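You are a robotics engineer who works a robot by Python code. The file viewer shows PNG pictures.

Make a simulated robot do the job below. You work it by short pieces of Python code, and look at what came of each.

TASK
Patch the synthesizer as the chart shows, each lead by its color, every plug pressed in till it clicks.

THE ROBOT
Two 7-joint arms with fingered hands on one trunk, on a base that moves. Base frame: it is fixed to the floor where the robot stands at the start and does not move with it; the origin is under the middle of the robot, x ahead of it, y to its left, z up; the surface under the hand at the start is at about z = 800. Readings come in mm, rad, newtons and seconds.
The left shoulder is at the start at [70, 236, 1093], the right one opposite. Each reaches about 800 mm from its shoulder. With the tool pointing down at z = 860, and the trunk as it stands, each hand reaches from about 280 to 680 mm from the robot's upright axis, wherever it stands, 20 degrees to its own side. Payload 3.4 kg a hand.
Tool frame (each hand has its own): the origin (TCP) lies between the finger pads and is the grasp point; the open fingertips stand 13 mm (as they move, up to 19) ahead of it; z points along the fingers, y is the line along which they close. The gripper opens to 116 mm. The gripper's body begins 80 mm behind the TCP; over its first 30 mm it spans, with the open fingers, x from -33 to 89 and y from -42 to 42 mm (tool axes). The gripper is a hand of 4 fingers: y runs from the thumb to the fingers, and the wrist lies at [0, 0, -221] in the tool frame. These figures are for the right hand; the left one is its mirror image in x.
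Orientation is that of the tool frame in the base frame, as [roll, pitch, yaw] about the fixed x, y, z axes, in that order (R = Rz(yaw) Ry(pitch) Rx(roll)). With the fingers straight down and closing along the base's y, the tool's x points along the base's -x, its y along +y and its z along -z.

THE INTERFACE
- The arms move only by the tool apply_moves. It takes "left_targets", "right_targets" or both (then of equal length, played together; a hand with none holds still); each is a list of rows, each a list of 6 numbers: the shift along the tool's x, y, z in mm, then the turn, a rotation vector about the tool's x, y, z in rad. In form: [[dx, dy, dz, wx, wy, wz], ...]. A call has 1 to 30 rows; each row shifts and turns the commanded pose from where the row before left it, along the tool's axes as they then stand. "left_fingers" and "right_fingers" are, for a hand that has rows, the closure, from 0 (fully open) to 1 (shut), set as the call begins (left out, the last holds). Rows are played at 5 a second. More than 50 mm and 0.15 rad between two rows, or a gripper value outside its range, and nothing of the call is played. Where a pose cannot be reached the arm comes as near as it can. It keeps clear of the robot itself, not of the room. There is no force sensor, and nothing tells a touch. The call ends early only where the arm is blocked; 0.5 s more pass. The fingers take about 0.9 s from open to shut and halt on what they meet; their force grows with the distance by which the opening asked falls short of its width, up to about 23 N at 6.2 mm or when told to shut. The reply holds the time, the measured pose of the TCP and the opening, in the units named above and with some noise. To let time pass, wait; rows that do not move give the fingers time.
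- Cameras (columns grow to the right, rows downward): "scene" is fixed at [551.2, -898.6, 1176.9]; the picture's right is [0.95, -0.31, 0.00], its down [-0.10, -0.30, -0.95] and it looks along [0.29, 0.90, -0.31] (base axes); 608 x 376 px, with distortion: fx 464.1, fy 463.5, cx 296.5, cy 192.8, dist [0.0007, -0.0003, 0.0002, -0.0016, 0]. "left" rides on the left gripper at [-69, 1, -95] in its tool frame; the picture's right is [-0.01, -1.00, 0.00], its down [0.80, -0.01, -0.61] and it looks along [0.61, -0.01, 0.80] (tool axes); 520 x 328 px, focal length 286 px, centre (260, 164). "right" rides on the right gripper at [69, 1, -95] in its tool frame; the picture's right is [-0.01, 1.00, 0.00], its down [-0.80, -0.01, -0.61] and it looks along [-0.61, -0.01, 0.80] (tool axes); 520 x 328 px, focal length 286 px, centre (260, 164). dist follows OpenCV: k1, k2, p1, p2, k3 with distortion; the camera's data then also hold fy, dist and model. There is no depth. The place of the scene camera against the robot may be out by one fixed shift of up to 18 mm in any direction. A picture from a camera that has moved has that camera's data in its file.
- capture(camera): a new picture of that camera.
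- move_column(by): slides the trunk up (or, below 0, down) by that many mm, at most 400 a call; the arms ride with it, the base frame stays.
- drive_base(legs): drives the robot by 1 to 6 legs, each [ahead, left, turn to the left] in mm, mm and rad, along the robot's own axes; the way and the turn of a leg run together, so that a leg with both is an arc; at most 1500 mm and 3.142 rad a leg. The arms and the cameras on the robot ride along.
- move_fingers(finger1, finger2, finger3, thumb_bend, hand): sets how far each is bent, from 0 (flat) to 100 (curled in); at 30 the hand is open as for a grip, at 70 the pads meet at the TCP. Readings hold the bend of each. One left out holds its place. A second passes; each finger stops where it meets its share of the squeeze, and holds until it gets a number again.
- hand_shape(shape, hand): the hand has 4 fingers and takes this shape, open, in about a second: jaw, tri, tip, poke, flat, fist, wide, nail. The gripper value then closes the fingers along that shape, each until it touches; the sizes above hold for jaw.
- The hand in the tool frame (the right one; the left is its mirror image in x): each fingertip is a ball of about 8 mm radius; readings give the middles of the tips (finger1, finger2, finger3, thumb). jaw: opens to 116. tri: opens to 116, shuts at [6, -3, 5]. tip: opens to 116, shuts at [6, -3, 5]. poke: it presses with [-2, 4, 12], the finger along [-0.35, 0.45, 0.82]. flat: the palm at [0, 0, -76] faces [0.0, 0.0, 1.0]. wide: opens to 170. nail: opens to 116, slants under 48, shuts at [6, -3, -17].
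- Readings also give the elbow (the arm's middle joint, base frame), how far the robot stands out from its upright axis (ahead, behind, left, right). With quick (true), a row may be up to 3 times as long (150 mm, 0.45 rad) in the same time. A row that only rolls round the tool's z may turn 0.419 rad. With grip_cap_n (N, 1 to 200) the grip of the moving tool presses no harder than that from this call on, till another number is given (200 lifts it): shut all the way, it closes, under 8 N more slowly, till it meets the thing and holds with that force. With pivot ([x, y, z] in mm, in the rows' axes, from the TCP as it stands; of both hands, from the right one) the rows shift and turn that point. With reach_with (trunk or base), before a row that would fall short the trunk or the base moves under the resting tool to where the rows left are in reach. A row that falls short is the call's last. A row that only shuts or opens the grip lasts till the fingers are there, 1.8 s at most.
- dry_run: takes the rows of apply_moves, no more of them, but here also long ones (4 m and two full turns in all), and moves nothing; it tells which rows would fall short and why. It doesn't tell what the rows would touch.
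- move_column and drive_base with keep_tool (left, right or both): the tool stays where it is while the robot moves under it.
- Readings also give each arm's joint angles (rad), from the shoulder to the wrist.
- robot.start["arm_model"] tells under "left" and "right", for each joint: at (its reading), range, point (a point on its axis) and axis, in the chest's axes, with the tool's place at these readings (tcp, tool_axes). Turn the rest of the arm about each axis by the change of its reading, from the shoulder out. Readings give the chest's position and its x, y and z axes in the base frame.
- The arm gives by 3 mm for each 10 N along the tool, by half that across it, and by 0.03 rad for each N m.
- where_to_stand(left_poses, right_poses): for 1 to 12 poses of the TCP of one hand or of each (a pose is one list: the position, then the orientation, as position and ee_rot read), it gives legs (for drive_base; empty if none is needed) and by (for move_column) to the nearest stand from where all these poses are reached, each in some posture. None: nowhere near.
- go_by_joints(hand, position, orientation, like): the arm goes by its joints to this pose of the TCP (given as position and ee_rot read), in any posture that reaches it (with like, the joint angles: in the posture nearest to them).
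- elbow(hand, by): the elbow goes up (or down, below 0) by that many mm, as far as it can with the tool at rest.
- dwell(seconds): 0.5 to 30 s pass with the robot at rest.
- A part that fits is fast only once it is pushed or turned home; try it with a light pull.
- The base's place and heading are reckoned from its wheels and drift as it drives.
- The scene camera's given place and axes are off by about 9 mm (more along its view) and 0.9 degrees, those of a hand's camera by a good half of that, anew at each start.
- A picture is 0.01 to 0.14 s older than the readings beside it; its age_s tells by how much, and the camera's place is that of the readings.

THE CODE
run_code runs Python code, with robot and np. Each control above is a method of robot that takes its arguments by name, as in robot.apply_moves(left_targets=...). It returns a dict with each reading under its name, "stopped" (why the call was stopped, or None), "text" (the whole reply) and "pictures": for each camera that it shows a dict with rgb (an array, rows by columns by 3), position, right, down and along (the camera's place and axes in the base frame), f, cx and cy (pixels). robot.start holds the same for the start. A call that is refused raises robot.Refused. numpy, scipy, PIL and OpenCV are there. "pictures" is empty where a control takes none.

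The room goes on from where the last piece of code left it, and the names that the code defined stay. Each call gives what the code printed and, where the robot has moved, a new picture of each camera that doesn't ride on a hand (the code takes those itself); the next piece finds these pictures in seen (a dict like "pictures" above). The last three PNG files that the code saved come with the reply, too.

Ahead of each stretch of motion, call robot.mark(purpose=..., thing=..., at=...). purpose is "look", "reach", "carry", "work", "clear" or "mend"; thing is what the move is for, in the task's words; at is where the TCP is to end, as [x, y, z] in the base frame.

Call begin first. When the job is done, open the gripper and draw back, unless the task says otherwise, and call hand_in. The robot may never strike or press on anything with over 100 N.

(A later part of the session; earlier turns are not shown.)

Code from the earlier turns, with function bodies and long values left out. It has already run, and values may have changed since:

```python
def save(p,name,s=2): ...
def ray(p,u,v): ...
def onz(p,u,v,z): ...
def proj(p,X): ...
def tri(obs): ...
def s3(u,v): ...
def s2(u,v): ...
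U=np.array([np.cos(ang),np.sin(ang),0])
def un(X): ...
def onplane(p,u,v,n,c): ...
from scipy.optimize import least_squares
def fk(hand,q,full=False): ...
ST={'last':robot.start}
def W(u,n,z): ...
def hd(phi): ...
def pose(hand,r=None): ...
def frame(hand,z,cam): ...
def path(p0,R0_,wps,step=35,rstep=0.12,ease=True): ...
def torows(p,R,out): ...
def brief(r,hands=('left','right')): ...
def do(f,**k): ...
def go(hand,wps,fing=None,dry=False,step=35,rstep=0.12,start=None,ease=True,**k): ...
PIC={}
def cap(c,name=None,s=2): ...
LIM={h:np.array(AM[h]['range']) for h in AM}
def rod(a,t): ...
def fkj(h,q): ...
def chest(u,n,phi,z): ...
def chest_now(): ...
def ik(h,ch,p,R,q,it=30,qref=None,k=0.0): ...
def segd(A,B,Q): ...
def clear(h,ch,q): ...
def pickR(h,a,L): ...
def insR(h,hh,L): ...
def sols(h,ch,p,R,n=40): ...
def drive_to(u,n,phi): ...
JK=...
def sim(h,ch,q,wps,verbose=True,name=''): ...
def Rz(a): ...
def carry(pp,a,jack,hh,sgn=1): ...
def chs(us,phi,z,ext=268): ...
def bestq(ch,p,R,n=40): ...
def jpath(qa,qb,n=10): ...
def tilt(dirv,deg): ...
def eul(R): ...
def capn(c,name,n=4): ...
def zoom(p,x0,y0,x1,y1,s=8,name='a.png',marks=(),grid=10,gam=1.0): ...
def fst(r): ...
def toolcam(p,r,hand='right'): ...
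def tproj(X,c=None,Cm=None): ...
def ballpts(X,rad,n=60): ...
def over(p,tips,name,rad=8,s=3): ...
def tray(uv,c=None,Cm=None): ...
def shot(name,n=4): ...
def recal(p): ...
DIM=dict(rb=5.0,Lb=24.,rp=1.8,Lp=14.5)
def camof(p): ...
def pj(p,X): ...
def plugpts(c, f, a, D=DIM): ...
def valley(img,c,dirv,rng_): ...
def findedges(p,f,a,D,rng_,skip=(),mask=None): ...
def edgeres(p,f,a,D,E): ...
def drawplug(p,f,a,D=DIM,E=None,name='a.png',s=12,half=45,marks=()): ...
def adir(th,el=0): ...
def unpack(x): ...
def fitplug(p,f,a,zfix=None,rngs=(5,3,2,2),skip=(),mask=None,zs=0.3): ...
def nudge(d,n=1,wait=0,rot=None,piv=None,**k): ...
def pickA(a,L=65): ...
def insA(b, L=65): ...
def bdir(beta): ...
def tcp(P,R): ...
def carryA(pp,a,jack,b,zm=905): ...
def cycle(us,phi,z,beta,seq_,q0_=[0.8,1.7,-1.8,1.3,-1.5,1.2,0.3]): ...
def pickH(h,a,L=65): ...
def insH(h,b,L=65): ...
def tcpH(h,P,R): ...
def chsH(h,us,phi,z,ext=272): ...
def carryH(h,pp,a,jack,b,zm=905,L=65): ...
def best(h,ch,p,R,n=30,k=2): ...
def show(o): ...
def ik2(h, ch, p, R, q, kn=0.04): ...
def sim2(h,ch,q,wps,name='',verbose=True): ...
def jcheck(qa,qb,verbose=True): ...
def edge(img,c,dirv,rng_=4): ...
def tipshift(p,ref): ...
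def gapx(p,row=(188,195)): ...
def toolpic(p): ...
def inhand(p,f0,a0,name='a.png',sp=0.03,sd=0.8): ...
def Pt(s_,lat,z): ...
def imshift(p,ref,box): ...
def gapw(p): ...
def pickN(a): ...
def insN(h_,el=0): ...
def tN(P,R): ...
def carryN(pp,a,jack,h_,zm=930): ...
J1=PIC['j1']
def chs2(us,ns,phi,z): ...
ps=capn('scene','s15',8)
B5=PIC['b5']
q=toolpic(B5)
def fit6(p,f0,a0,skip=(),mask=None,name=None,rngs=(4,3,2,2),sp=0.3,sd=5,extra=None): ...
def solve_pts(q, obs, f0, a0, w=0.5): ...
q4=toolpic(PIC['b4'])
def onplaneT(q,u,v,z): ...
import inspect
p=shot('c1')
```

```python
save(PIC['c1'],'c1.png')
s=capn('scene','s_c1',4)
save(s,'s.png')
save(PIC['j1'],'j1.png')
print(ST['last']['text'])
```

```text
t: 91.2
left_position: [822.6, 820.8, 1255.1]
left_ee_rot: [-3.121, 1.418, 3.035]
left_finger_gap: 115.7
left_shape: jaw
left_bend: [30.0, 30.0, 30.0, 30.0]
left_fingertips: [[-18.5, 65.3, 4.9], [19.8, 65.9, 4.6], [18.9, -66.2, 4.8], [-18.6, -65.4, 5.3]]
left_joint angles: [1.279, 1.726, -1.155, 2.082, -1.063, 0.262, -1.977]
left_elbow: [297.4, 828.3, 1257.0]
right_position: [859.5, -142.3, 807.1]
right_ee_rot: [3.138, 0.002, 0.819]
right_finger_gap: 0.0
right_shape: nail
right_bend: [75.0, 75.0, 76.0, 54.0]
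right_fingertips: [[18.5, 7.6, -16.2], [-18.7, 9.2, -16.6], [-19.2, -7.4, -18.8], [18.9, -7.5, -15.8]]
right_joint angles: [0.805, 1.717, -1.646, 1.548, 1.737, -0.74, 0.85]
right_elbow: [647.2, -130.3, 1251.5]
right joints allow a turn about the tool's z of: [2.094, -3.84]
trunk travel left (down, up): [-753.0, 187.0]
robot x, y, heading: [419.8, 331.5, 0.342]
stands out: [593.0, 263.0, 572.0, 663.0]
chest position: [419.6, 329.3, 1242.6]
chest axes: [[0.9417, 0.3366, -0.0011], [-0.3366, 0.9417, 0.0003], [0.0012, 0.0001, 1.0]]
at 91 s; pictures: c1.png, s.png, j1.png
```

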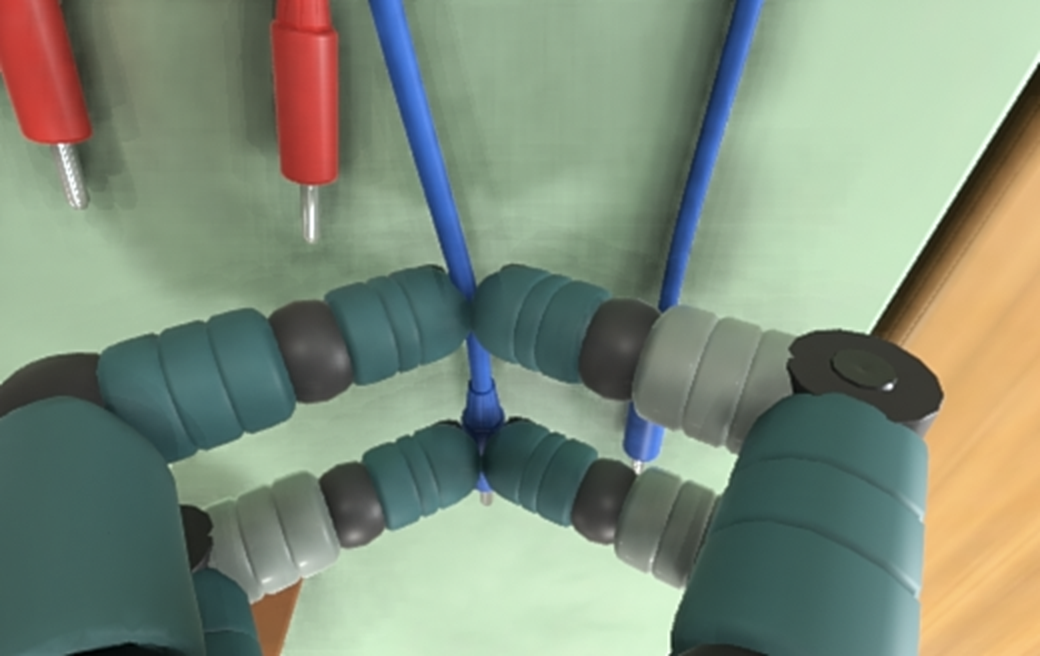

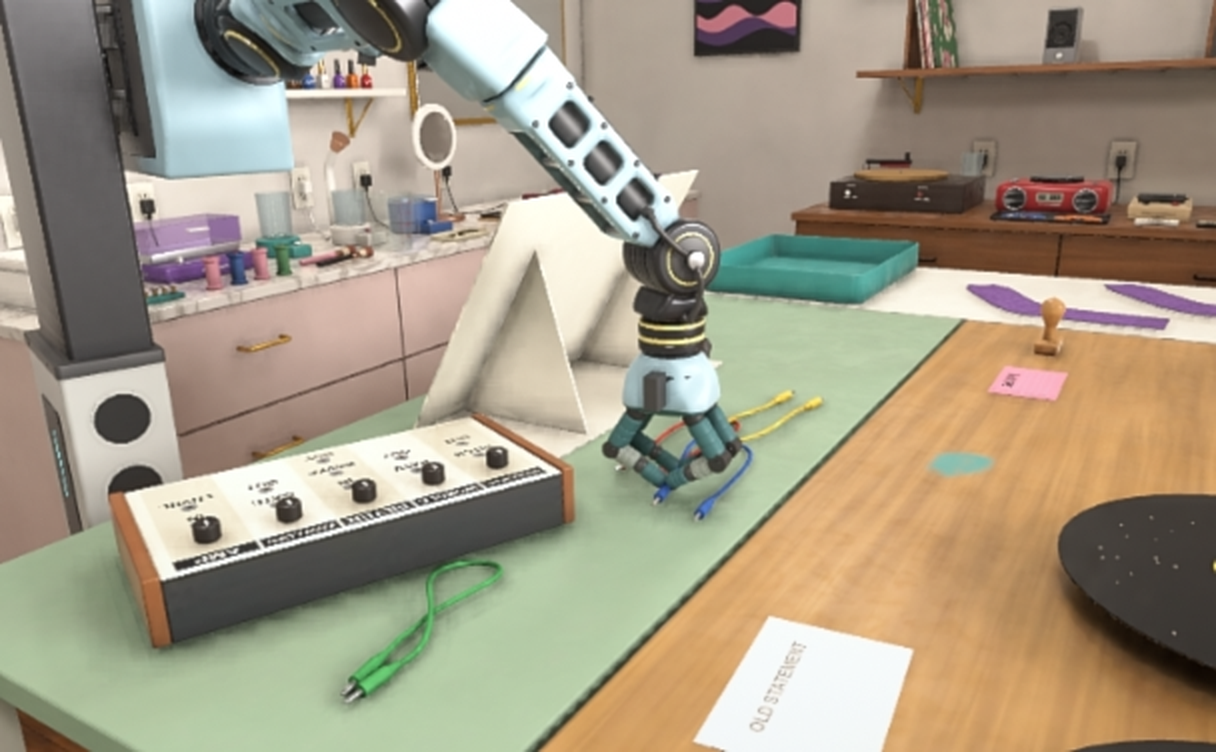

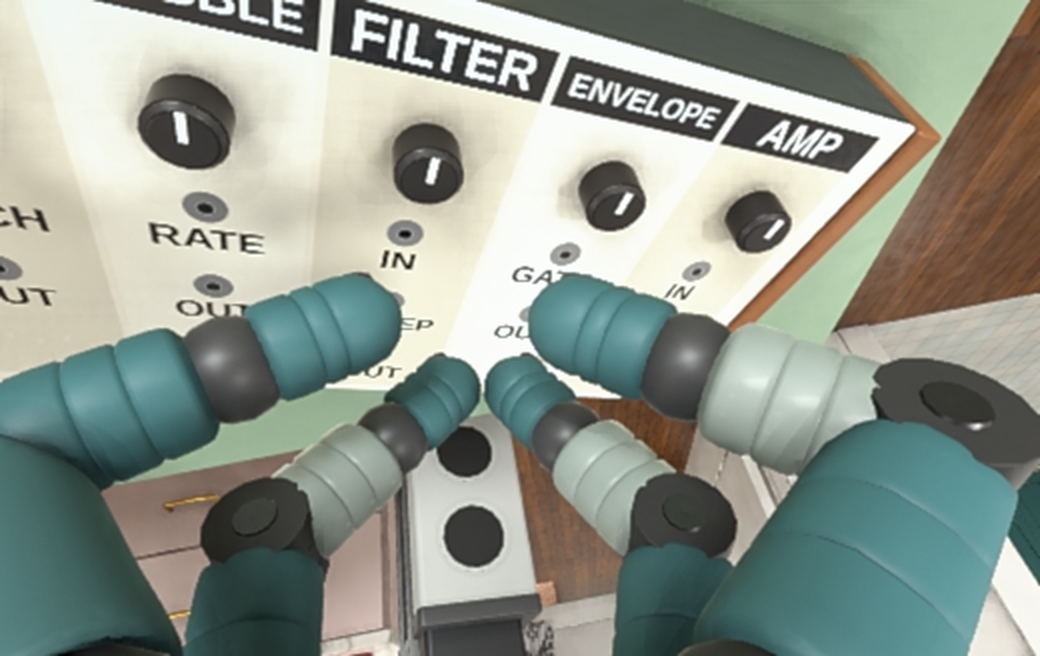

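```python
def avg_tips(n=12,hand='right'):
    T=[];P=[]
    for i in range(n):
        r=robot.capture(camera=hand)
        if hand+'_fingertips' not in r: print(r.keys()); return None
        T.append(r[hand+'_fingertips'])
    T=np.array(T); return T.mean(0),T.std(0),r
o=avg_tips()
if o is not None:
    print(o[0].round(2)); print(o[1].round(2)); print(o[2]['t'])
zoom(PIC['c1'],205,170,280,260,s=12,name='a.png',grid=10,gam=0.7)
zoom(PIC['b4'],205,180,280,275,s=11,name='b.png',grid=10,gam=0.7)
zoom(PIC['b3'],195,150,290,285,s=8,name='c.png',grid=10,gam=0.7)
```

```text
dict_keys(['stopped', 'text', 'taken', 'pictures'])
zoom a.png px = 205-0.5+X/12, 170-0.5+Y/12
zoom b.png px = 205-0.5+X/11, 180-0.5+Y/11
zoom c.png px = 195-0.5+X/8, 150-0.5+Y/8
at 91 s; pictures: a.png, b.png, c.png
```

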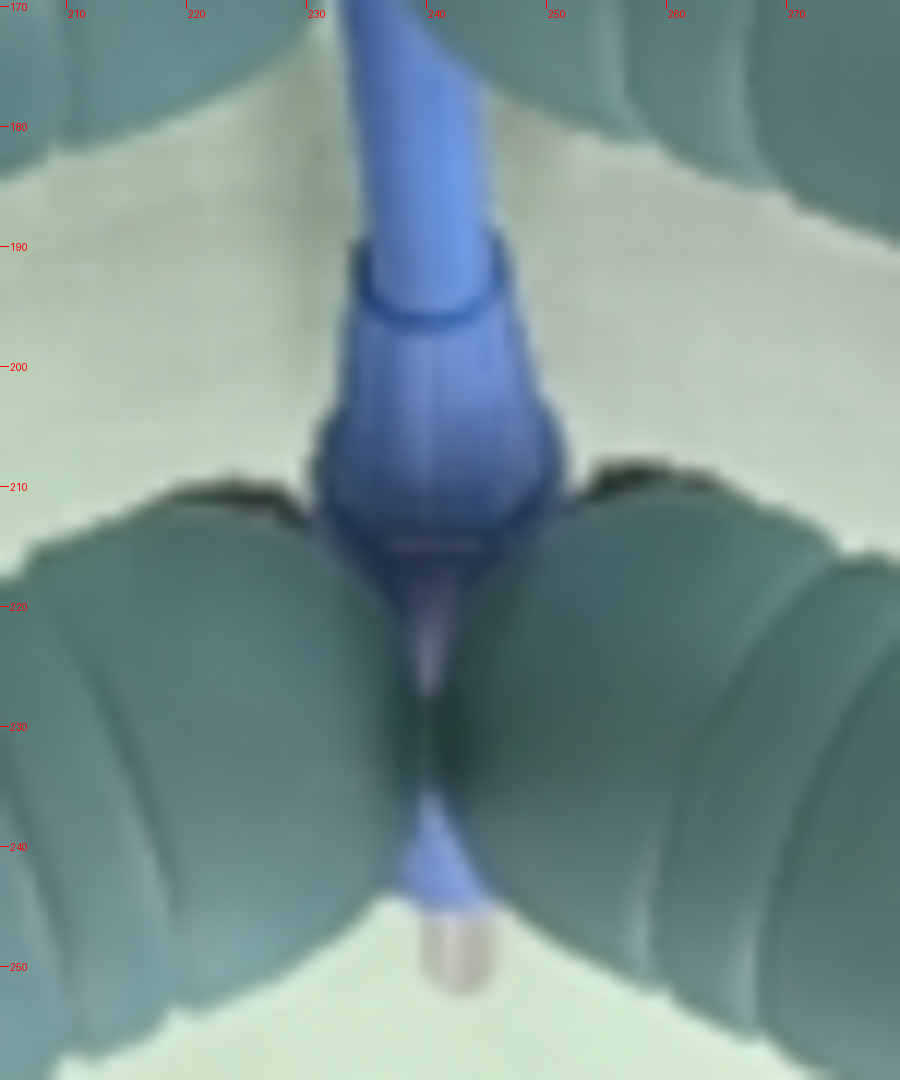

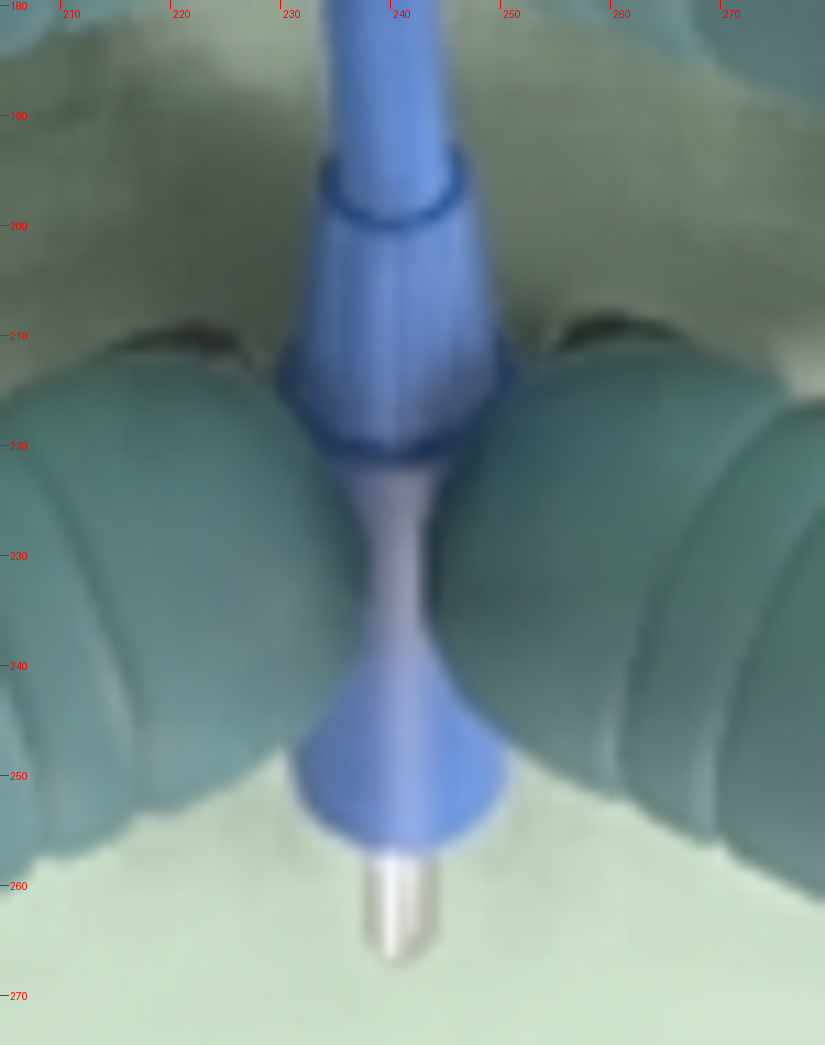

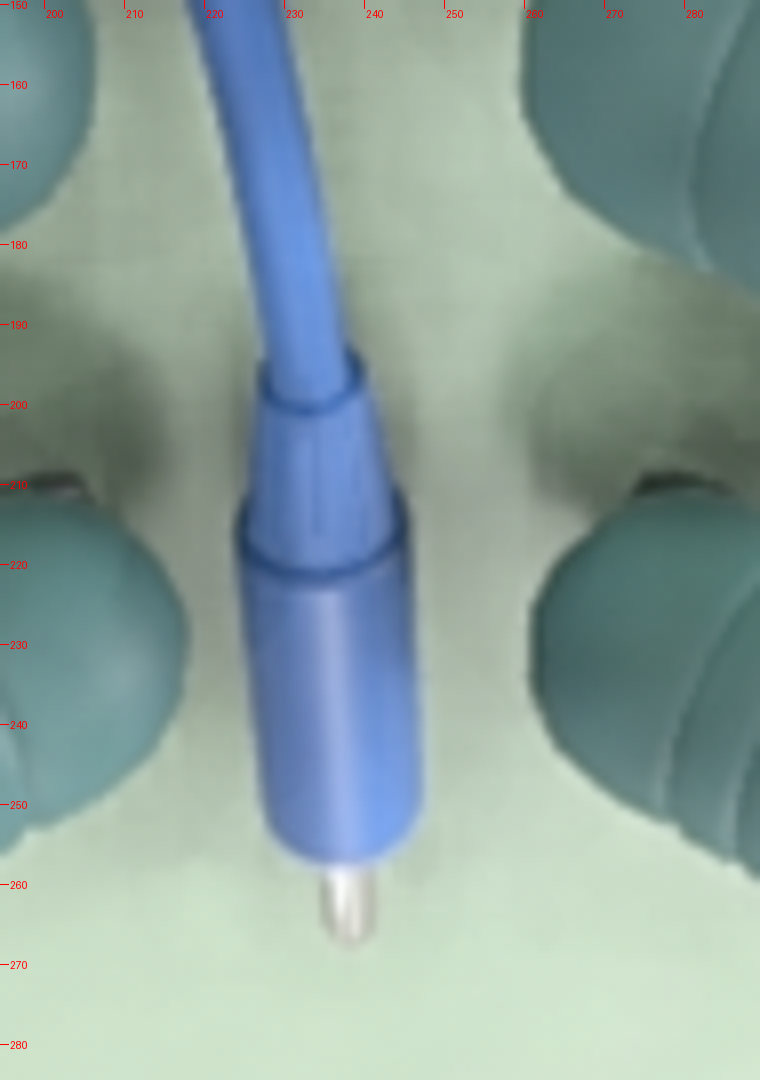

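```python
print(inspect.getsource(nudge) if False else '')
p,R=pose('right'); print(un(p))
robot.mark(purpose='carry',thing='blue lead, first plug',at=list(np.round(p+np.array([0,0,16.]),1)))
r=do(robot.apply_moves,right_targets=[[0,0,0,0,0,0],[0,0,-8,0,0,0],[0,0,-8,0,0,0]],right_fingers=1.0,grip_cap_n=20)
print(r['t'],r['right_fingertips'],r['right_finger_gap'],un(np.array(r['right_position'])))
p=shot('c2'); save(p,'c2.png')
zoom(p,205,170,280,260,s=12,name='a.png',grid=10,gam=0.7)
```

```text
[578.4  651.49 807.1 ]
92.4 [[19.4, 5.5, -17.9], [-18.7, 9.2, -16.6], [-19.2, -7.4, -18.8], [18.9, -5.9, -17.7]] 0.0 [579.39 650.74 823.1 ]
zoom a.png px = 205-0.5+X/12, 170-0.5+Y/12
at 93 s; pictures: scene, c2.png, a.png
```

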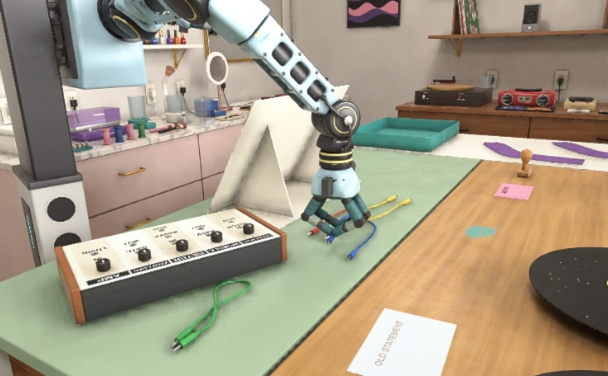

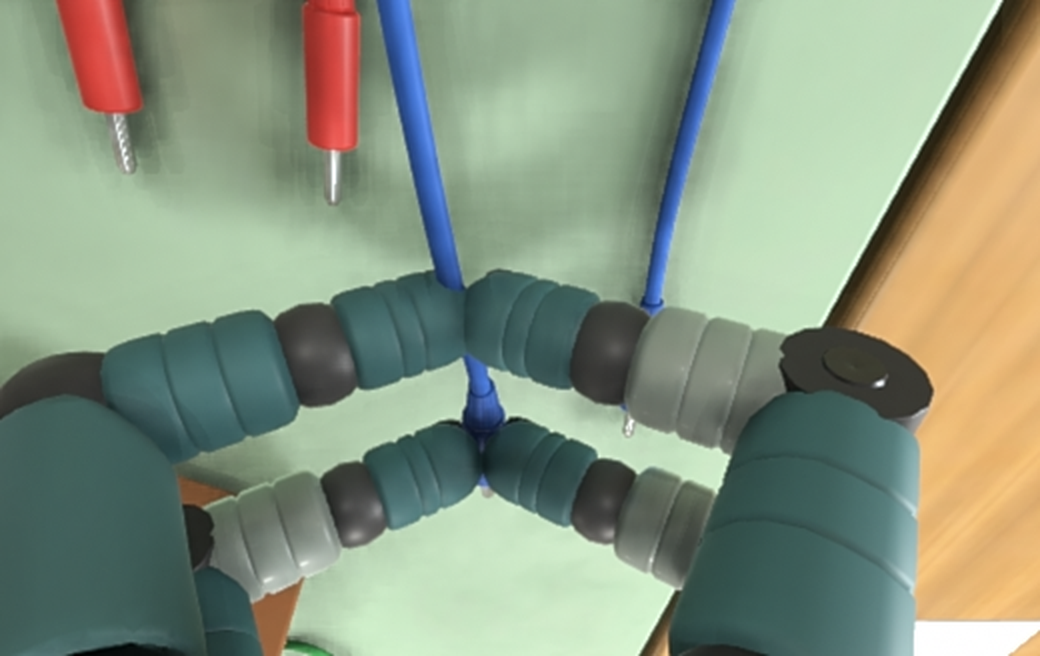

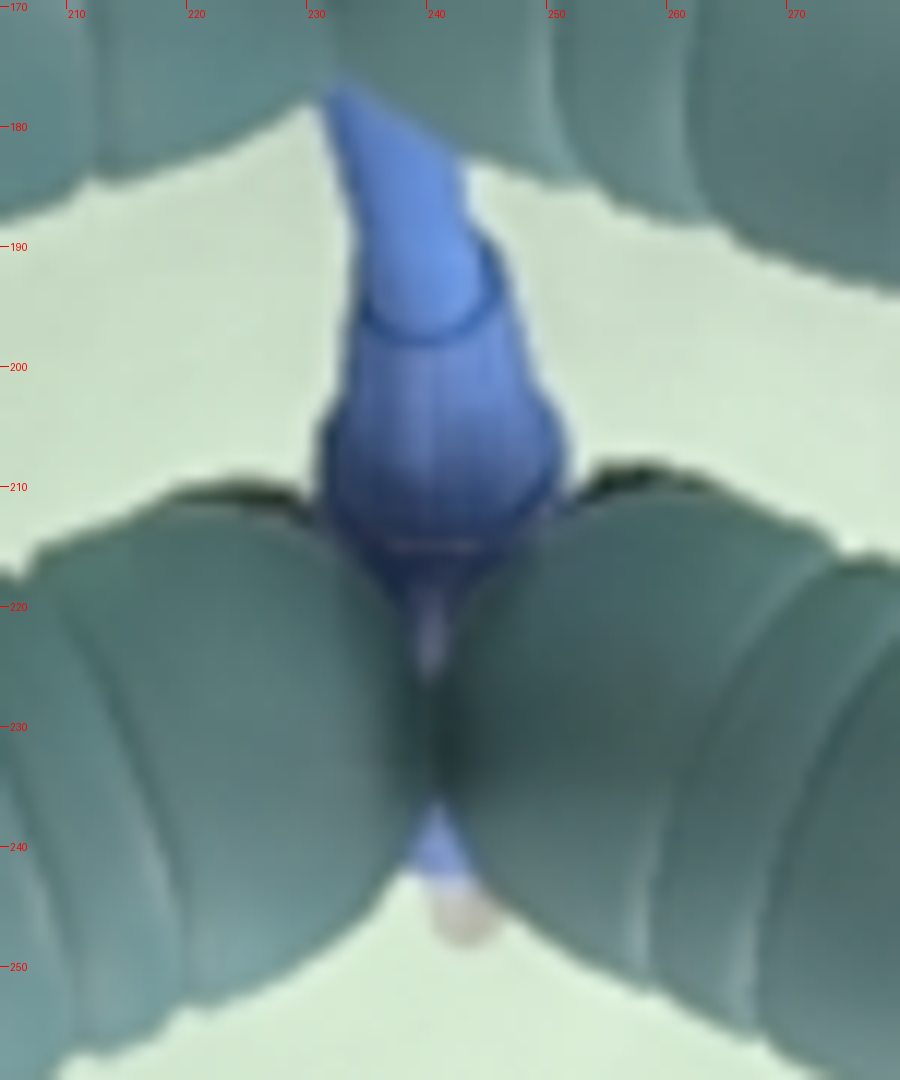

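```python
save(PIC['b1'],'b1.png'); save(PIC['b2'],'b2.png')
zoom(seen['scene'],290,170,430,275,s=8,name='a.png',grid=20)
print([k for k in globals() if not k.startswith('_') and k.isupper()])
```

```text
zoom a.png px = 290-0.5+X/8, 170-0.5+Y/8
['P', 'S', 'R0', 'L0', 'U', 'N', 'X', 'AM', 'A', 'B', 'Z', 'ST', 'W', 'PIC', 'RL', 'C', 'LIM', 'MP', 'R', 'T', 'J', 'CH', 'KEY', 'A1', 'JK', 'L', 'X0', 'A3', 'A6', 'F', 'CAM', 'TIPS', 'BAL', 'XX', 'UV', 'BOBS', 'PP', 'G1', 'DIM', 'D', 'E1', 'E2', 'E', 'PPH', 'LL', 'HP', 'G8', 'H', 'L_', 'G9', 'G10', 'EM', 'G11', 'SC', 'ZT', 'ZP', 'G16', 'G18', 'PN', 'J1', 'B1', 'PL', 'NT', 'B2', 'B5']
at 93 s; pictures: b1.png, b2.png, a.png
```

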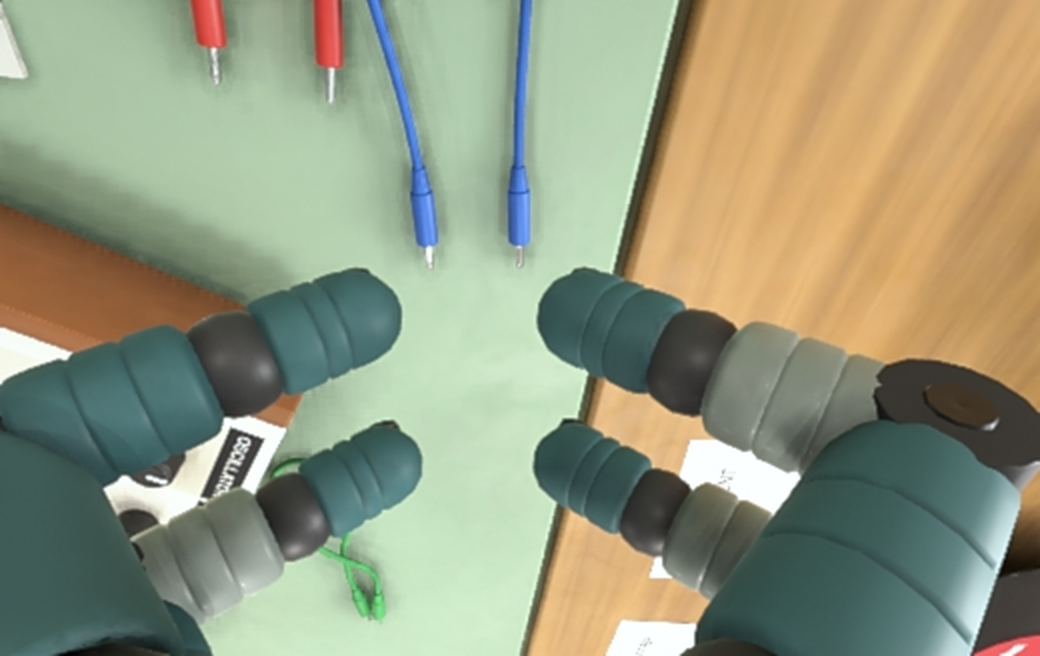

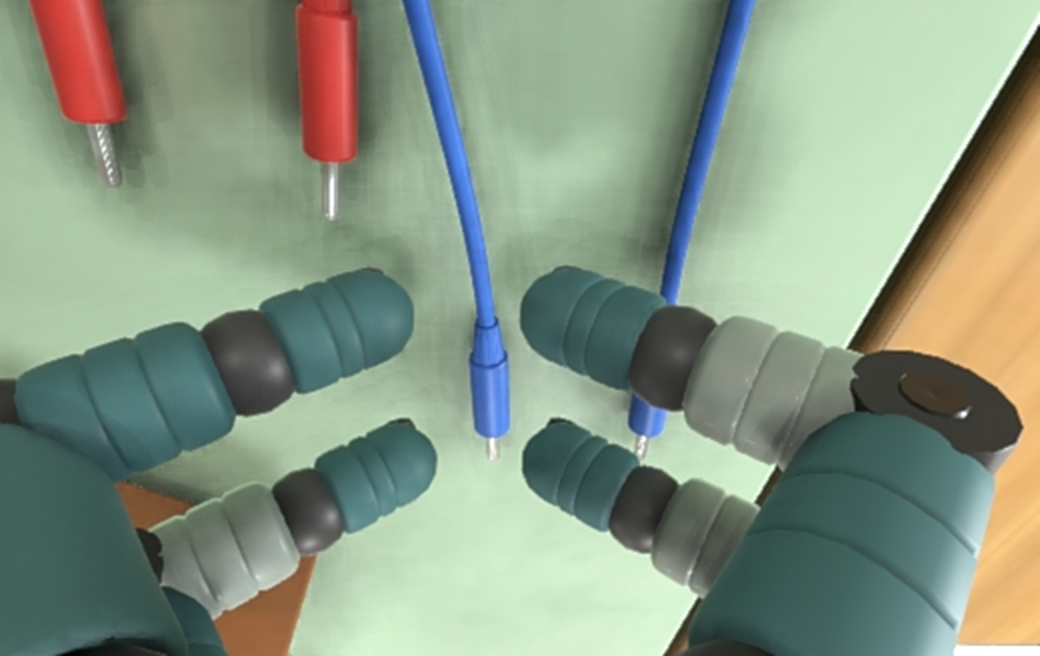

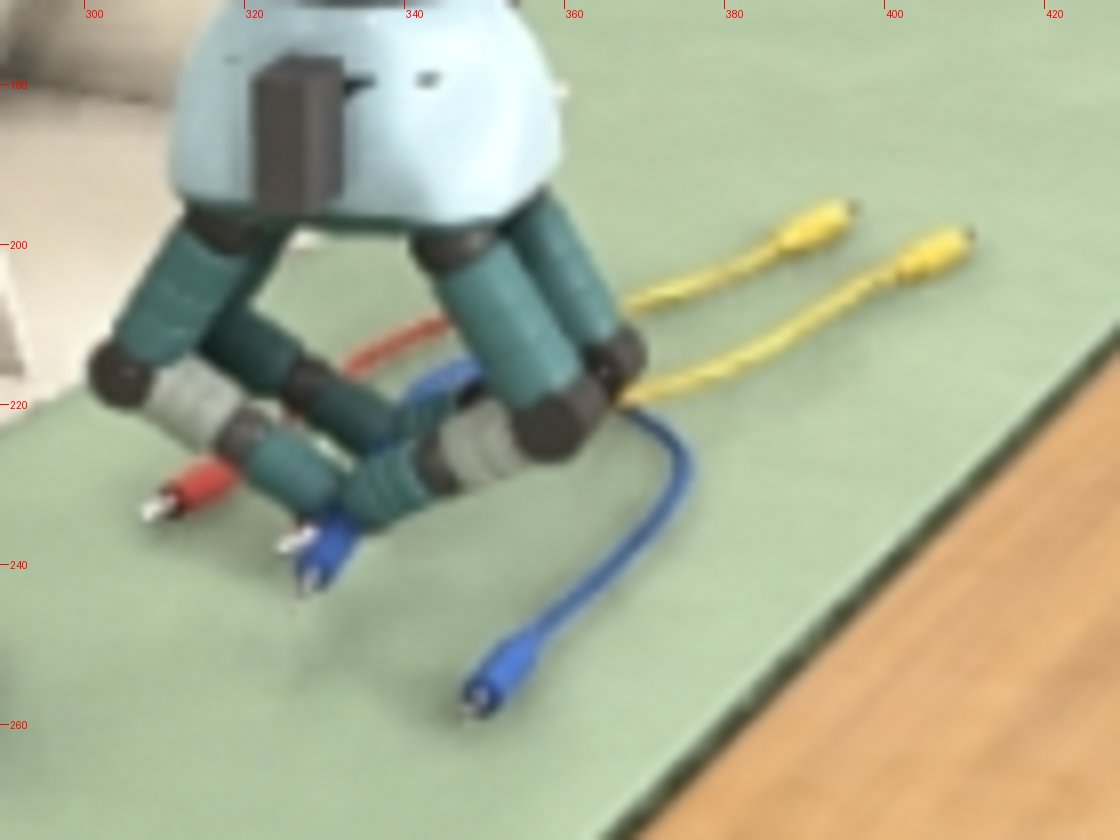

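```python
X=W(740,650,803)
for k,p in PIC.items():
    try:
        uv=pj(p,X); h,w=p['rgb'].shape[:2]
        d=np.dot(X-np.array(p['position']),p['along'])
        if 0<uv[0]<w and 0<uv[1]<h and d>0: print(k,np.round(uv),round(d))
    except Exception as e: print(k,e)
zoom(PIC['s13'],295,185,425,270,s=8,name='a.png',grid=20)
```

```text
chart [310.  87.] 719
a1 [ 10. 171.] 549
a2 [  9. 172.] 549
a3 [14. 48.] 411
s5 [363. 218.] 1020
s6 [363. 218.] 1020
s7 [363. 218.] 1020
s8 [363. 218.] 1020
s9 [363. 218.] 1020
s10 [363. 218.] 1020
s11 [363. 218.] 1020
s12 [363. 218.] 1020
s13 [363. 218.] 1020
s14 [363. 218.] 1020
s15 [363. 218.] 1020
s_c1 [363. 218.] 1020
zoom a.png px = 295-0.5+X/8, 185-0.5+Y/8
at 93 s; pictures: a.png
```

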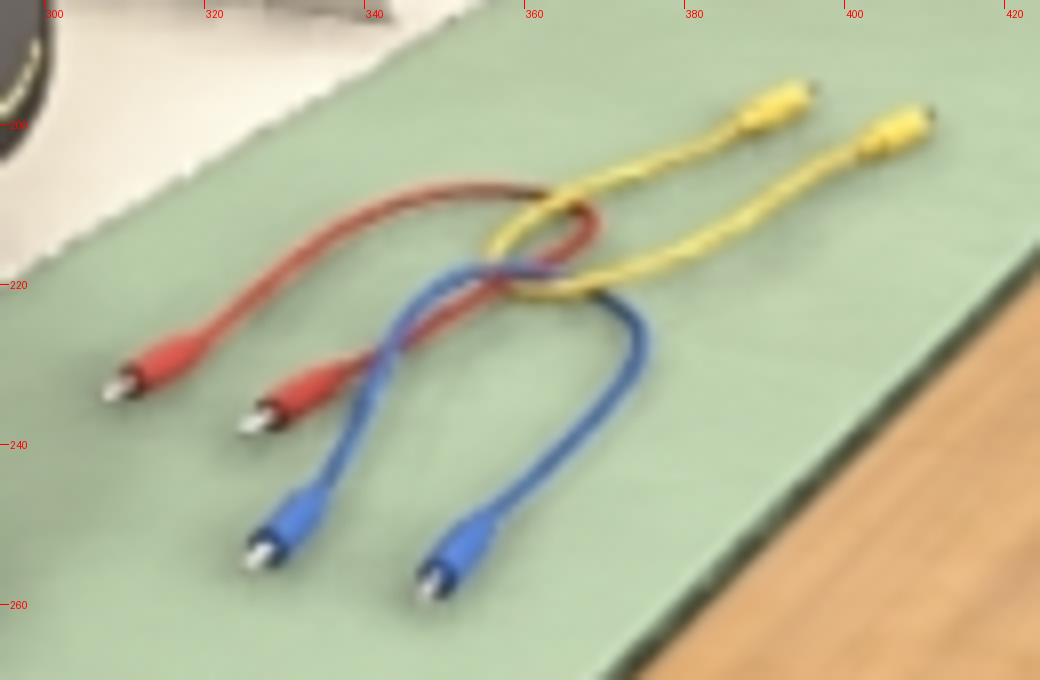

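```python
print(LIM if not isinstance(LIM,dict) else LIM['right'])
am=robot.start['arm_model']['right']; print(am)
print(chest_now())
print(insN(hd(-24),12)); print(pickN(-U))
print(JK); print(J1 if not isinstance(J1,dict) else J1.keys())
zoom(PIC['j1'],0,20,260,200,s=4,name='a.png',grid=20)
zoom(PIC['j1'],240,20,500,200,s=4,name='b.png',grid=20)
```

```text
[[-1.15  2.97]
 [-0.4   2.57]
 [-2.57  2.57]
 [ 0.03  2.51]
 [-2.86  2.86]
 [-2.01  2.01]
 [-3.    3.  ]]
{'at': [1.35856, 0.9156, -0.94806, 2.18707, -1.4111, 2.0101, 2.83773], 'range': [[-1.15192, 2.96706], [-0.40143, 2.56563], [-2.56563, 2.56563], [0.03491, 2.51327], [-2.86234, 2.86234], [-2.00713, 2.00713], [-3.00197, 3.00197]], 'point': [[66.9, -168.9, 0.3], [66.9, -235.8, 0.3], [115.8, -300.9, -10.0], [251.4, -438.5, -21.7], [303.9, -365.1, 24.2], [359.3, -187.1, 112.8], [359.7, -187.0, 57.8]], 'axis': [[0.0, -1.0, 0.0003], [-0.2079, -0.0003, -0.9782], [0.5959, -0.793, -0.1264], [-0.2835, -0.3551, 0.8908], [0.2686, 0.8623, 0.4292], [-0.9539, 0.2999, -0.0056], [0.0066, 0.0024, -1.0]], 'slides': [False, False, False, False, False, False, False], 'tcp': [360.8, -186.6, -108.6], 'tool_axes': [[-1.0, 0.0007, -0.0066], [0.0007, 1.0, 0.0025], [0.0066, 0.0024, -1.0]]}
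(array([ 419.9,  329.2, 1242.6]), array([[ 0.94, -0.34,  0.  ],
       [ 0.34,  0.94,  0.  ],
       [-0.  ,  0.  ,  1.  ]]))
[[ 0.05 -0.97  0.25]
 [-0.2  -0.26 -0.94]
 [ 0.98 -0.   -0.21]]
[[ 0.78  0.63 -0.  ]
 [ 0.63 -0.78 -0.  ]
 [ 0.    0.   -1.  ]]
{'ampin': array([ 469.95, -165.93,  850.  ]), 'level': array([ 460.51, -130.59,  850.  ]), 'envout': array([ 520.02, -115.09,  850.  ]), 'fin': array([ 589.61, -135.56,  850.  ]), 'sweep': array([ 579.4 , -100.07,  850.  ]), 'fout': array([570.43, -65.64, 850.  ]), 'wout': array([639.74, -84.02, 850.  ]), 'oout': array([699.79, -68.08, 850.  ])}
dict_keys(['position', 'right', 'down', 'along', 'f', 'cx', 'cy', 'age_s', 'rgb', 'sd', 't', 'R', 'dt'])
zoom a.png px = 0-0.5+X/4, 20-0.5+Y/4
zoom b.png px = 240-0.5+X/4, 20-0.5+Y/4
at 93 s; pictures: a.png, b.png
```

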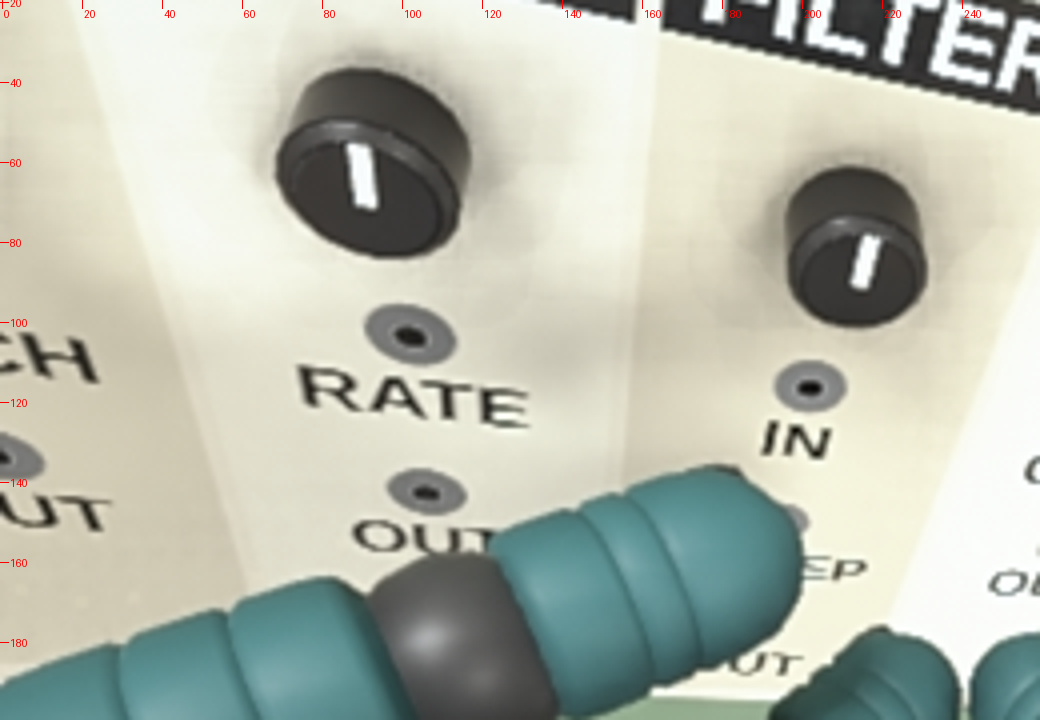

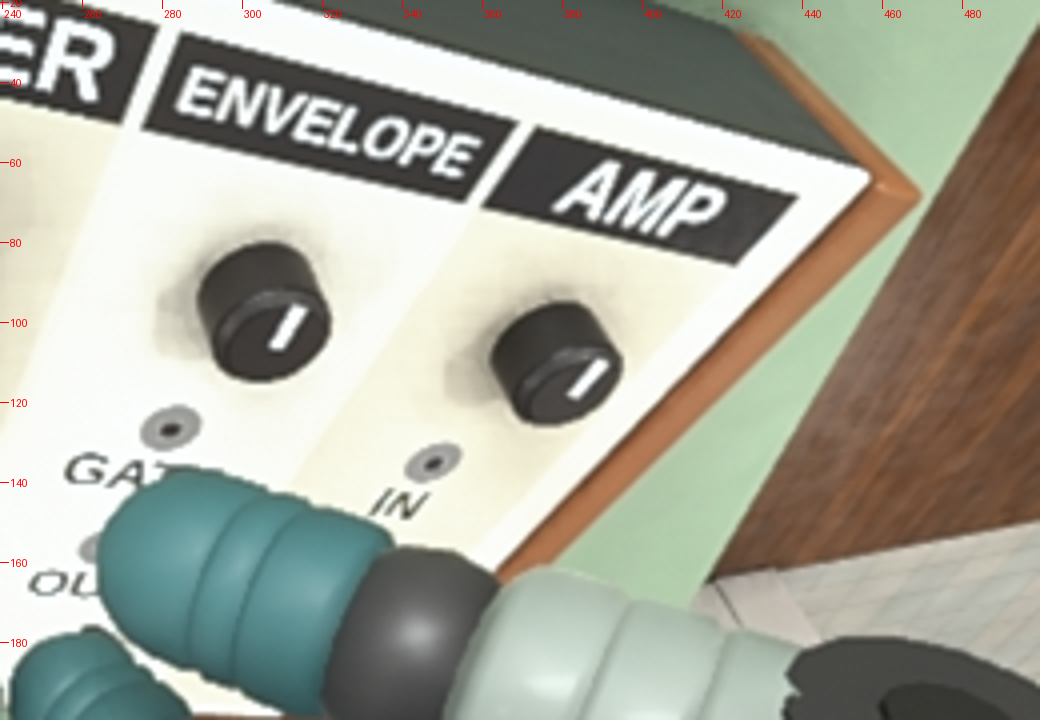

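```python
p=PIC['j1']
obsj={'rate':(101.8,103.0),'fin':(201.5,116.0),'gate':(281.8,126.3),'ampin':(347.4,134.9),'wout':(106.0,142.2),'oout':(-0.8,133.2)}
for z in (846,850,854):
    Q={k:un(onz(p,*v,z)) for k,v in obsj.items()}
    print(z,{k:v[:2].round(1).tolist() for k,v in Q.items()})
    print('  ',[round(np.linalg.norm(Q[a]-Q[b]),1) for a,b in (('rate','fin'),('fin','gate'),('gate','ampin'),('rate','wout'),('wout','oout'))])
print(un(np.array(p['position'])))
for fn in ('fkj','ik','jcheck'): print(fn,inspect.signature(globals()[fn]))
ch=chs2(402,191,35,1400)
print(ch)
R=insN(hd(-24),12); pp=tN(JK['ampin']+[0,0,22],R); print(un(pp))
o=best('right',ch,pp,R); print(o)
```

```text
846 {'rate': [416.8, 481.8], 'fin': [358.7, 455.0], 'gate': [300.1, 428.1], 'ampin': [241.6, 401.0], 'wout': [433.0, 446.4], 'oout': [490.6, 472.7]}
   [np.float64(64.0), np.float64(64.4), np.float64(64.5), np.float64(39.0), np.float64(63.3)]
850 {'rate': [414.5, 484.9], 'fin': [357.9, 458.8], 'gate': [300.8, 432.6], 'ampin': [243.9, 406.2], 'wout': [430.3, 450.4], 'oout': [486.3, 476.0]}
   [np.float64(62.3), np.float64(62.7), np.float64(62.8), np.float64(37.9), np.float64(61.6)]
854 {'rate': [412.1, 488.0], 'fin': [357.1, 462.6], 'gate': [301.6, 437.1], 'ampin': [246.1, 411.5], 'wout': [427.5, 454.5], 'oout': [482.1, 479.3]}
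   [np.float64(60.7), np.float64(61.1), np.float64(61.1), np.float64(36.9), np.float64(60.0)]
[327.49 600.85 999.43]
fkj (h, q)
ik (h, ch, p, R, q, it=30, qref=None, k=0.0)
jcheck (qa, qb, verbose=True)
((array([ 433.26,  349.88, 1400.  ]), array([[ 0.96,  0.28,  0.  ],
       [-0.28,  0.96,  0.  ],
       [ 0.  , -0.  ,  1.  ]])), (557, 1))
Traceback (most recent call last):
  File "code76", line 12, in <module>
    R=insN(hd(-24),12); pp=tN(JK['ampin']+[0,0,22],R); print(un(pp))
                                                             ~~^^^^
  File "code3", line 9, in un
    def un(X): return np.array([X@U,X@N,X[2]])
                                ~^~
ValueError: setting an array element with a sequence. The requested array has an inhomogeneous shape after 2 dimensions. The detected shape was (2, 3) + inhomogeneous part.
at 93 s; pictures: none, as the robot has not moved
```

```python
ZS=852.0
a0=un(onz(p,*obsj['ampin'],ZS)); a3=un(onz(p,*obsj['rate'],ZS))
sx=(a3-a0)/3; print(sx, np.degrees(np.arctan2(sx[0],sx[1])))
dx=np.array([-sx[1],sx[0],0])/np.linalg.norm(sx)*37.4
def jk(c,r): v=a0+c*sx-r*dx; return W(v[0],v[1],ZS)
JK={'ampin':jk(0,0),'level':jk(0,1),'gate':jk(1,0),'envout':jk(1,1),'fin':jk(2,0),'sweep':jk(2,1),'fout':jk(2,2),'rate':jk(3,0),'wout':jk(3,1),'pitch':jk(4,0),'oout':jk(4,1)}
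KN=[jk(c,-41/37.4) for c in range(5)]
print({k:un(v)[:2].round(1).tolist() for k,v in JK.items()})
Sx=(JK['rate']-JK['ampin']); Sx/=np.linalg.norm(Sx); Dx=JK['ampin']-JK['level']; Dx/=np.linalg.norm(Dx)
(ch,bb)=chs2(402,191,35,1400)
R=insN(hd(-24),12); pp,R=tN(JK['ampin']+[0,0,22],R); print(un(pp))
o=best('right',ch,pp,R); print(o)
q=np.array(ST['last']['right_joint angles'])
print(ik('right',chest_now(),*pose('right'),q))
print(fkj('right',q))
print(clear('right',chest_now(),q))
```

```text
[56.11 25.87  0.  ] 65.24176029208213
{'ampin': [245.0, 408.9], 'level': [260.6, 374.9], 'gate': [301.1, 434.7], 'envout': [316.7, 400.8], 'fin': [357.2, 460.6], 'sweep': [372.8, 426.6], 'fout': [388.5, 392.7], 'rate': [413.3, 486.5], 'wout': [429.0, 452.5], 'pitch': [469.4, 512.3], 'oout': [485.1, 478.4]}
[239.39 421.39 890.51]
[(np.float64(310.80803215480057), np.float64(0.41824835079920486), array([-0.73,  0.6 , -0.42,  1.45,  1.88,  1.39,  1.01]), array([ 206.35,  161.83, 1209.39])), (np.float64(310.8066820994755), np.float64(0.35908220352577647), array([-0.79,  0.44, -0.22,  1.45,  1.71,  1.24,  0.97]), array([ 220.47,  125.28, 1204.54]))]
(array([ 0.81,  1.75, -1.62,  1.58,  1.73, -0.79,  0.85]), np.float64(0.00010027239033385071))
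(array([ 254.41, -590.42, -418.09]), array([[ 0.89,  0.46,  0.  ],
       [ 0.46, -0.89, -0.01],
       [ 0.  ,  0.01, -1.  ]]), array([[  66.9 , -168.9 ,    0.3 ],
       [  66.89, -235.8 ,    0.3 ],
       [  55.73, -316.41,   10.93],
       [  49.18, -509.79,   15.27],
       [ 112.09, -554.4 ,  -50.32],
       [ 253.41, -589.17, -196.69],
       [ 253.68, -589.45, -251.69]]), array([[ 1.4 , -0.86,  1.52,  0.2 ,  0.12,  0.72, -0.  ],
       [ 0.  , -1.41, -0.11,  1.51,  0.5 , -0.17,  0.  ],
       [ 0.63,  0.81,  0.78, -0.19, -0.  ,  0.  , -0.  ],
       [ 0.  , -0.69, -0.14,  0.72,  0.68, -0.23,  0.  ],
       [-1.  , -0.  , -0.98, -0.01, -0.17, -0.97, -0.01],
       [ 0.  , -0.73,  0.13,  0.7 , -0.71,  0.  , -1.  ]]))
(array([247.91, 160.37, 173.68]), array([ 411.16,  505.78, 1257.61]))
at 93 s; pictures: none, as the robot has not moved
```

```python
import time
t0=time.time()
res={}
for phi in (10,25,40,55,70):
  for us in (300,400,500,600):
    (ch0,bb)=chs2(us,0,phi,1400)
    # shoulder n as near as the base allows
    ext=272-(113+117*np.sqrt(2)*np.cos(np.radians((phi%90)-45)))   # base centre n
    ns=ext-bb[1]
    for z in (1300,1420):
      (ch,bb2)=chs2(us,ns,phi,z)
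      row=[]
      for k in ('ampin','level','envout','fin','sweep','fout','wout','oout'):
        R=insN(Dx if k!='oout' else hd(-8),12); pp,R=tN(JK[k]+[0,0,22],R)
        o=best('right',ch,pp,R,n=5,k=1)
        row.append('%4.0f/%4.2f'%(o[0][0],o[0][1]) if o else '    -    ')
      print(phi,us,round(ns),bb2,z,' '.join(row))
    if time.time()-t0>100: break
print(time.time()-t0)
```

```text
10 300 130 (521, 23) 1300  308/0.29  307/0.31  246/0.19  188/0.12  186/0.14     -      126/0.19  101/0.66
10 300 130 (521, 23) 1420  308/0.43  307/0.39  246/0.64  188/0.53  186/0.50  185/0.40  126/0.25  101/0.20
10 400 130 (621, 23) 1300  308/0.34  307/0.13  246/0.34  188/0.30  186/0.21  185/0.31  126/0.72  101/0.24
10 400 130 (621, 23) 1420  309/0.62  307/0.12  246/0.67  188/0.63  186/0.33  185/0.58  126/0.37  101/0.50
10 500 130 (721, 23) 1300  308/0.30  307/0.26  246/0.25  188/0.54  186/0.08  185/0.50  126/0.22  101/0.65
10 500 130 (721, 23) 1420  309/0.56  307/0.55  246/0.62  188/0.38  186/0.74  185/0.23  126/0.38  101/0.74
10 600 130 (821, 23) 1300  309/0.71  307/0.62  246/0.62  188/0.33  186/0.41  185/0.58  126/0.45  101/0.51
10 600 130 (821, 23) 1420  308/0.66  307/0.81  246/0.67  188/0.85  186/0.69  185/0.80  126/0.69  101/0.75
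25 300 164 (486, 3) 1300  308/0.26  307/0.20  246/0.28     -      186/0.42  185/0.09  126/0.41  101/0.32
25 300 164 (486, 3) 1420  308/0.57  307/0.39  246/0.59  188/0.25  186/0.46  185/0.23  126/0.29  101/0.54
25 400 164 (586, 3) 1300  308/0.20  307/0.33  246/0.22  188/0.47  186/0.35  185/0.31  126/0.02  101/0.20
25 400 164 (586, 3) 1420  309/0.65  307/0.44  246/0.55     -      186/0.31  185/0.61  126/0.31  101/0.55
25 500 164 (686, 3) 1300  308/0.09  307/0.31  246/0.27  188/0.31  186/0.29  185/0.26  126/0.31  101/0.46
25 500 164 (686, 3) 1420  309/0.49  307/0.60  246/0.57  188/0.55  186/0.61  185/0.57  126/0.73  101/0.68
25 600 164 (786, 3) 1300  176/0.38  307/0.31  246/0.31  188/0.29  186/0.41  185/0.15  126/0.15  101/0.36
25 600 164 (786, 3) 1420  304/0.59  307/0.50  246/0.61  188/0.62  186/0.58  185/0.40  126/0.73  101/0.72
40 300 197 (438, -6) 1300  308/0.20  307/0.28     -      188/0.17  186/0.19  185/0.18  126/0.43     -    
40 300 197 (438, -6) 1420  308/0.53  307/0.36  246/0.53  188/0.41  186/0.49  185/0.02  126/0.42  101/0.27
40 400 197 (538, -6) 1300  308/0.11     -      246/0.14  188/0.26  186/0.33  185/0.33  126/0.53  101/0.64
40 400 197 (538, -6) 1420  309/0.41  307/0.35  246/0.03  188/0.44  186/0.23  185/0.42  126/0.43  101/0.60
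40 500 197 (638, -6) 1300  308/0.11  307/0.06     -      188/0.23  186/0.16  185/0.08  126/0.27  101/0.31
40 500 197 (638, -6) 1420  309/0.19  307/0.40  246/0.46  188/0.50  186/0.34  185/0.23  126/0.62  101/0.60
40 600 197 (738, -6) 1300  285/0.26  231/0.15  176/0.13  188/0.22  186/0.17  185/0.16  126/0.15  101/0.09
40 600 197 (738, -6) 1420  308/0.60  307/0.44  240/0.27  188/0.56  186/0.49  185/0.47  126/0.40  101/0.40
55 300 228 (380, -4) 1300  308/0.02  307/0.07     -      188/0.19  186/0.29  185/0.05     -         -    
55 300 228 (380, -4) 1420  303/0.07  307/0.45  246/0.37  188/0.43  186/0.42  185/0.29  126/0.27  101/0.42
55 400 228 (480, -4) 1300  308/0.02     -         -      188/0.20     -      185/0.25     -      101/0.17
55 400 228 (480, -4) 1420  307/0.08  307/0.31  246/0.17  188/0.46  186/0.35  185/0.14  126/0.14  101/0.41
55 500 228 (580, -4) 1300  308/0.11  307/0.04  246/0.01  188/0.07     -      185/0.03  126/0.20  101/0.25
55 500 228 (580, -4) 1420  309/0.25  307/0.33  246/0.20  188/0.23  186/0.06  185/0.22  126/0.32  101/0.12
55 600 228 (680, -4) 1300  254/0.16  297/0.17  246/0.06  150/0.09  186/0.05     -         -      101/0.19
55 600 228 (680, -4) 1420  257/0.44  307/0.43  246/0.39  188/0.40  186/0.18  185/0.25  126/0.38  101/0.44
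70 300 254 (318, 9) 1300  308/0.13  307/0.17  246/0.18  188/0.04  167/0.02     -      126/0.02  101/0.20
70 300 254 (318, 9) 1420  308/0.33  307/0.20  247/0.34  188/0.08  186/0.20  185/0.20  126/0.22     -    
70 400 254 (418, 9) 1300     -      307/0.03  246/0.11  188/0.23  186/0.07     -      126/0.35  101/0.21
70 400 254 (418, 9) 1420  309/0.13  307/0.20  246/0.28  188/0.09  186/0.40  185/0.29     -      101/0.14
70 500 254 (518, 9) 1300     -         -         -         -      186/0.03  185/0.05  126/0.14     -    
70 500 254 (518, 9) 1420  242/0.20  307/0.15  246/0.09  188/0.20  186/0.19  185/0.24  126/0.06  101/0.12
70 600 254 (618, 9) 1300  239/0.10  271/0.08  246/0.02   93/0.05     -         -         -      101/0.02
70 600 254 (618, 9) 1420  309/0.30  218/0.33  246/0.31  188/0.28  186/0.21  185/0.23  126/0.16  101/0.32
58.208656311035156
at 93 s; pictures: none, as the robot has not moved
```

```python
p,R=pose('right')
robot.mark(purpose='carry',thing='blue lead, first plug',at=list(np.round(p+np.array([0,0,175.]),1)))
r=do(robot.move_column,by=175)
print(r['t'],r['stopped'],r['right_fingertips'],un(np.array(r['right_position'])),r['chest position'])
p=shot('c3'); save(p,'c3.png')
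s=capn('scene','s16',3); zoom(s,250,110,440,280,s=6,name='a.png',grid=20)
```

```text
95.5 None [[19.6, 4.3, -18.6], [-19.1, 5.6, -18.8], [-19.6, -4.0, -19.2], [18.9, -5.9, -17.7]] [578.36 650.43 998.9 ] [419.7, 330.5, 1421.8]
zoom a.png px = 250-0.5+X/6, 110-0.5+Y/6
at 96 s; pictures: scene, c3.png, a.png
```

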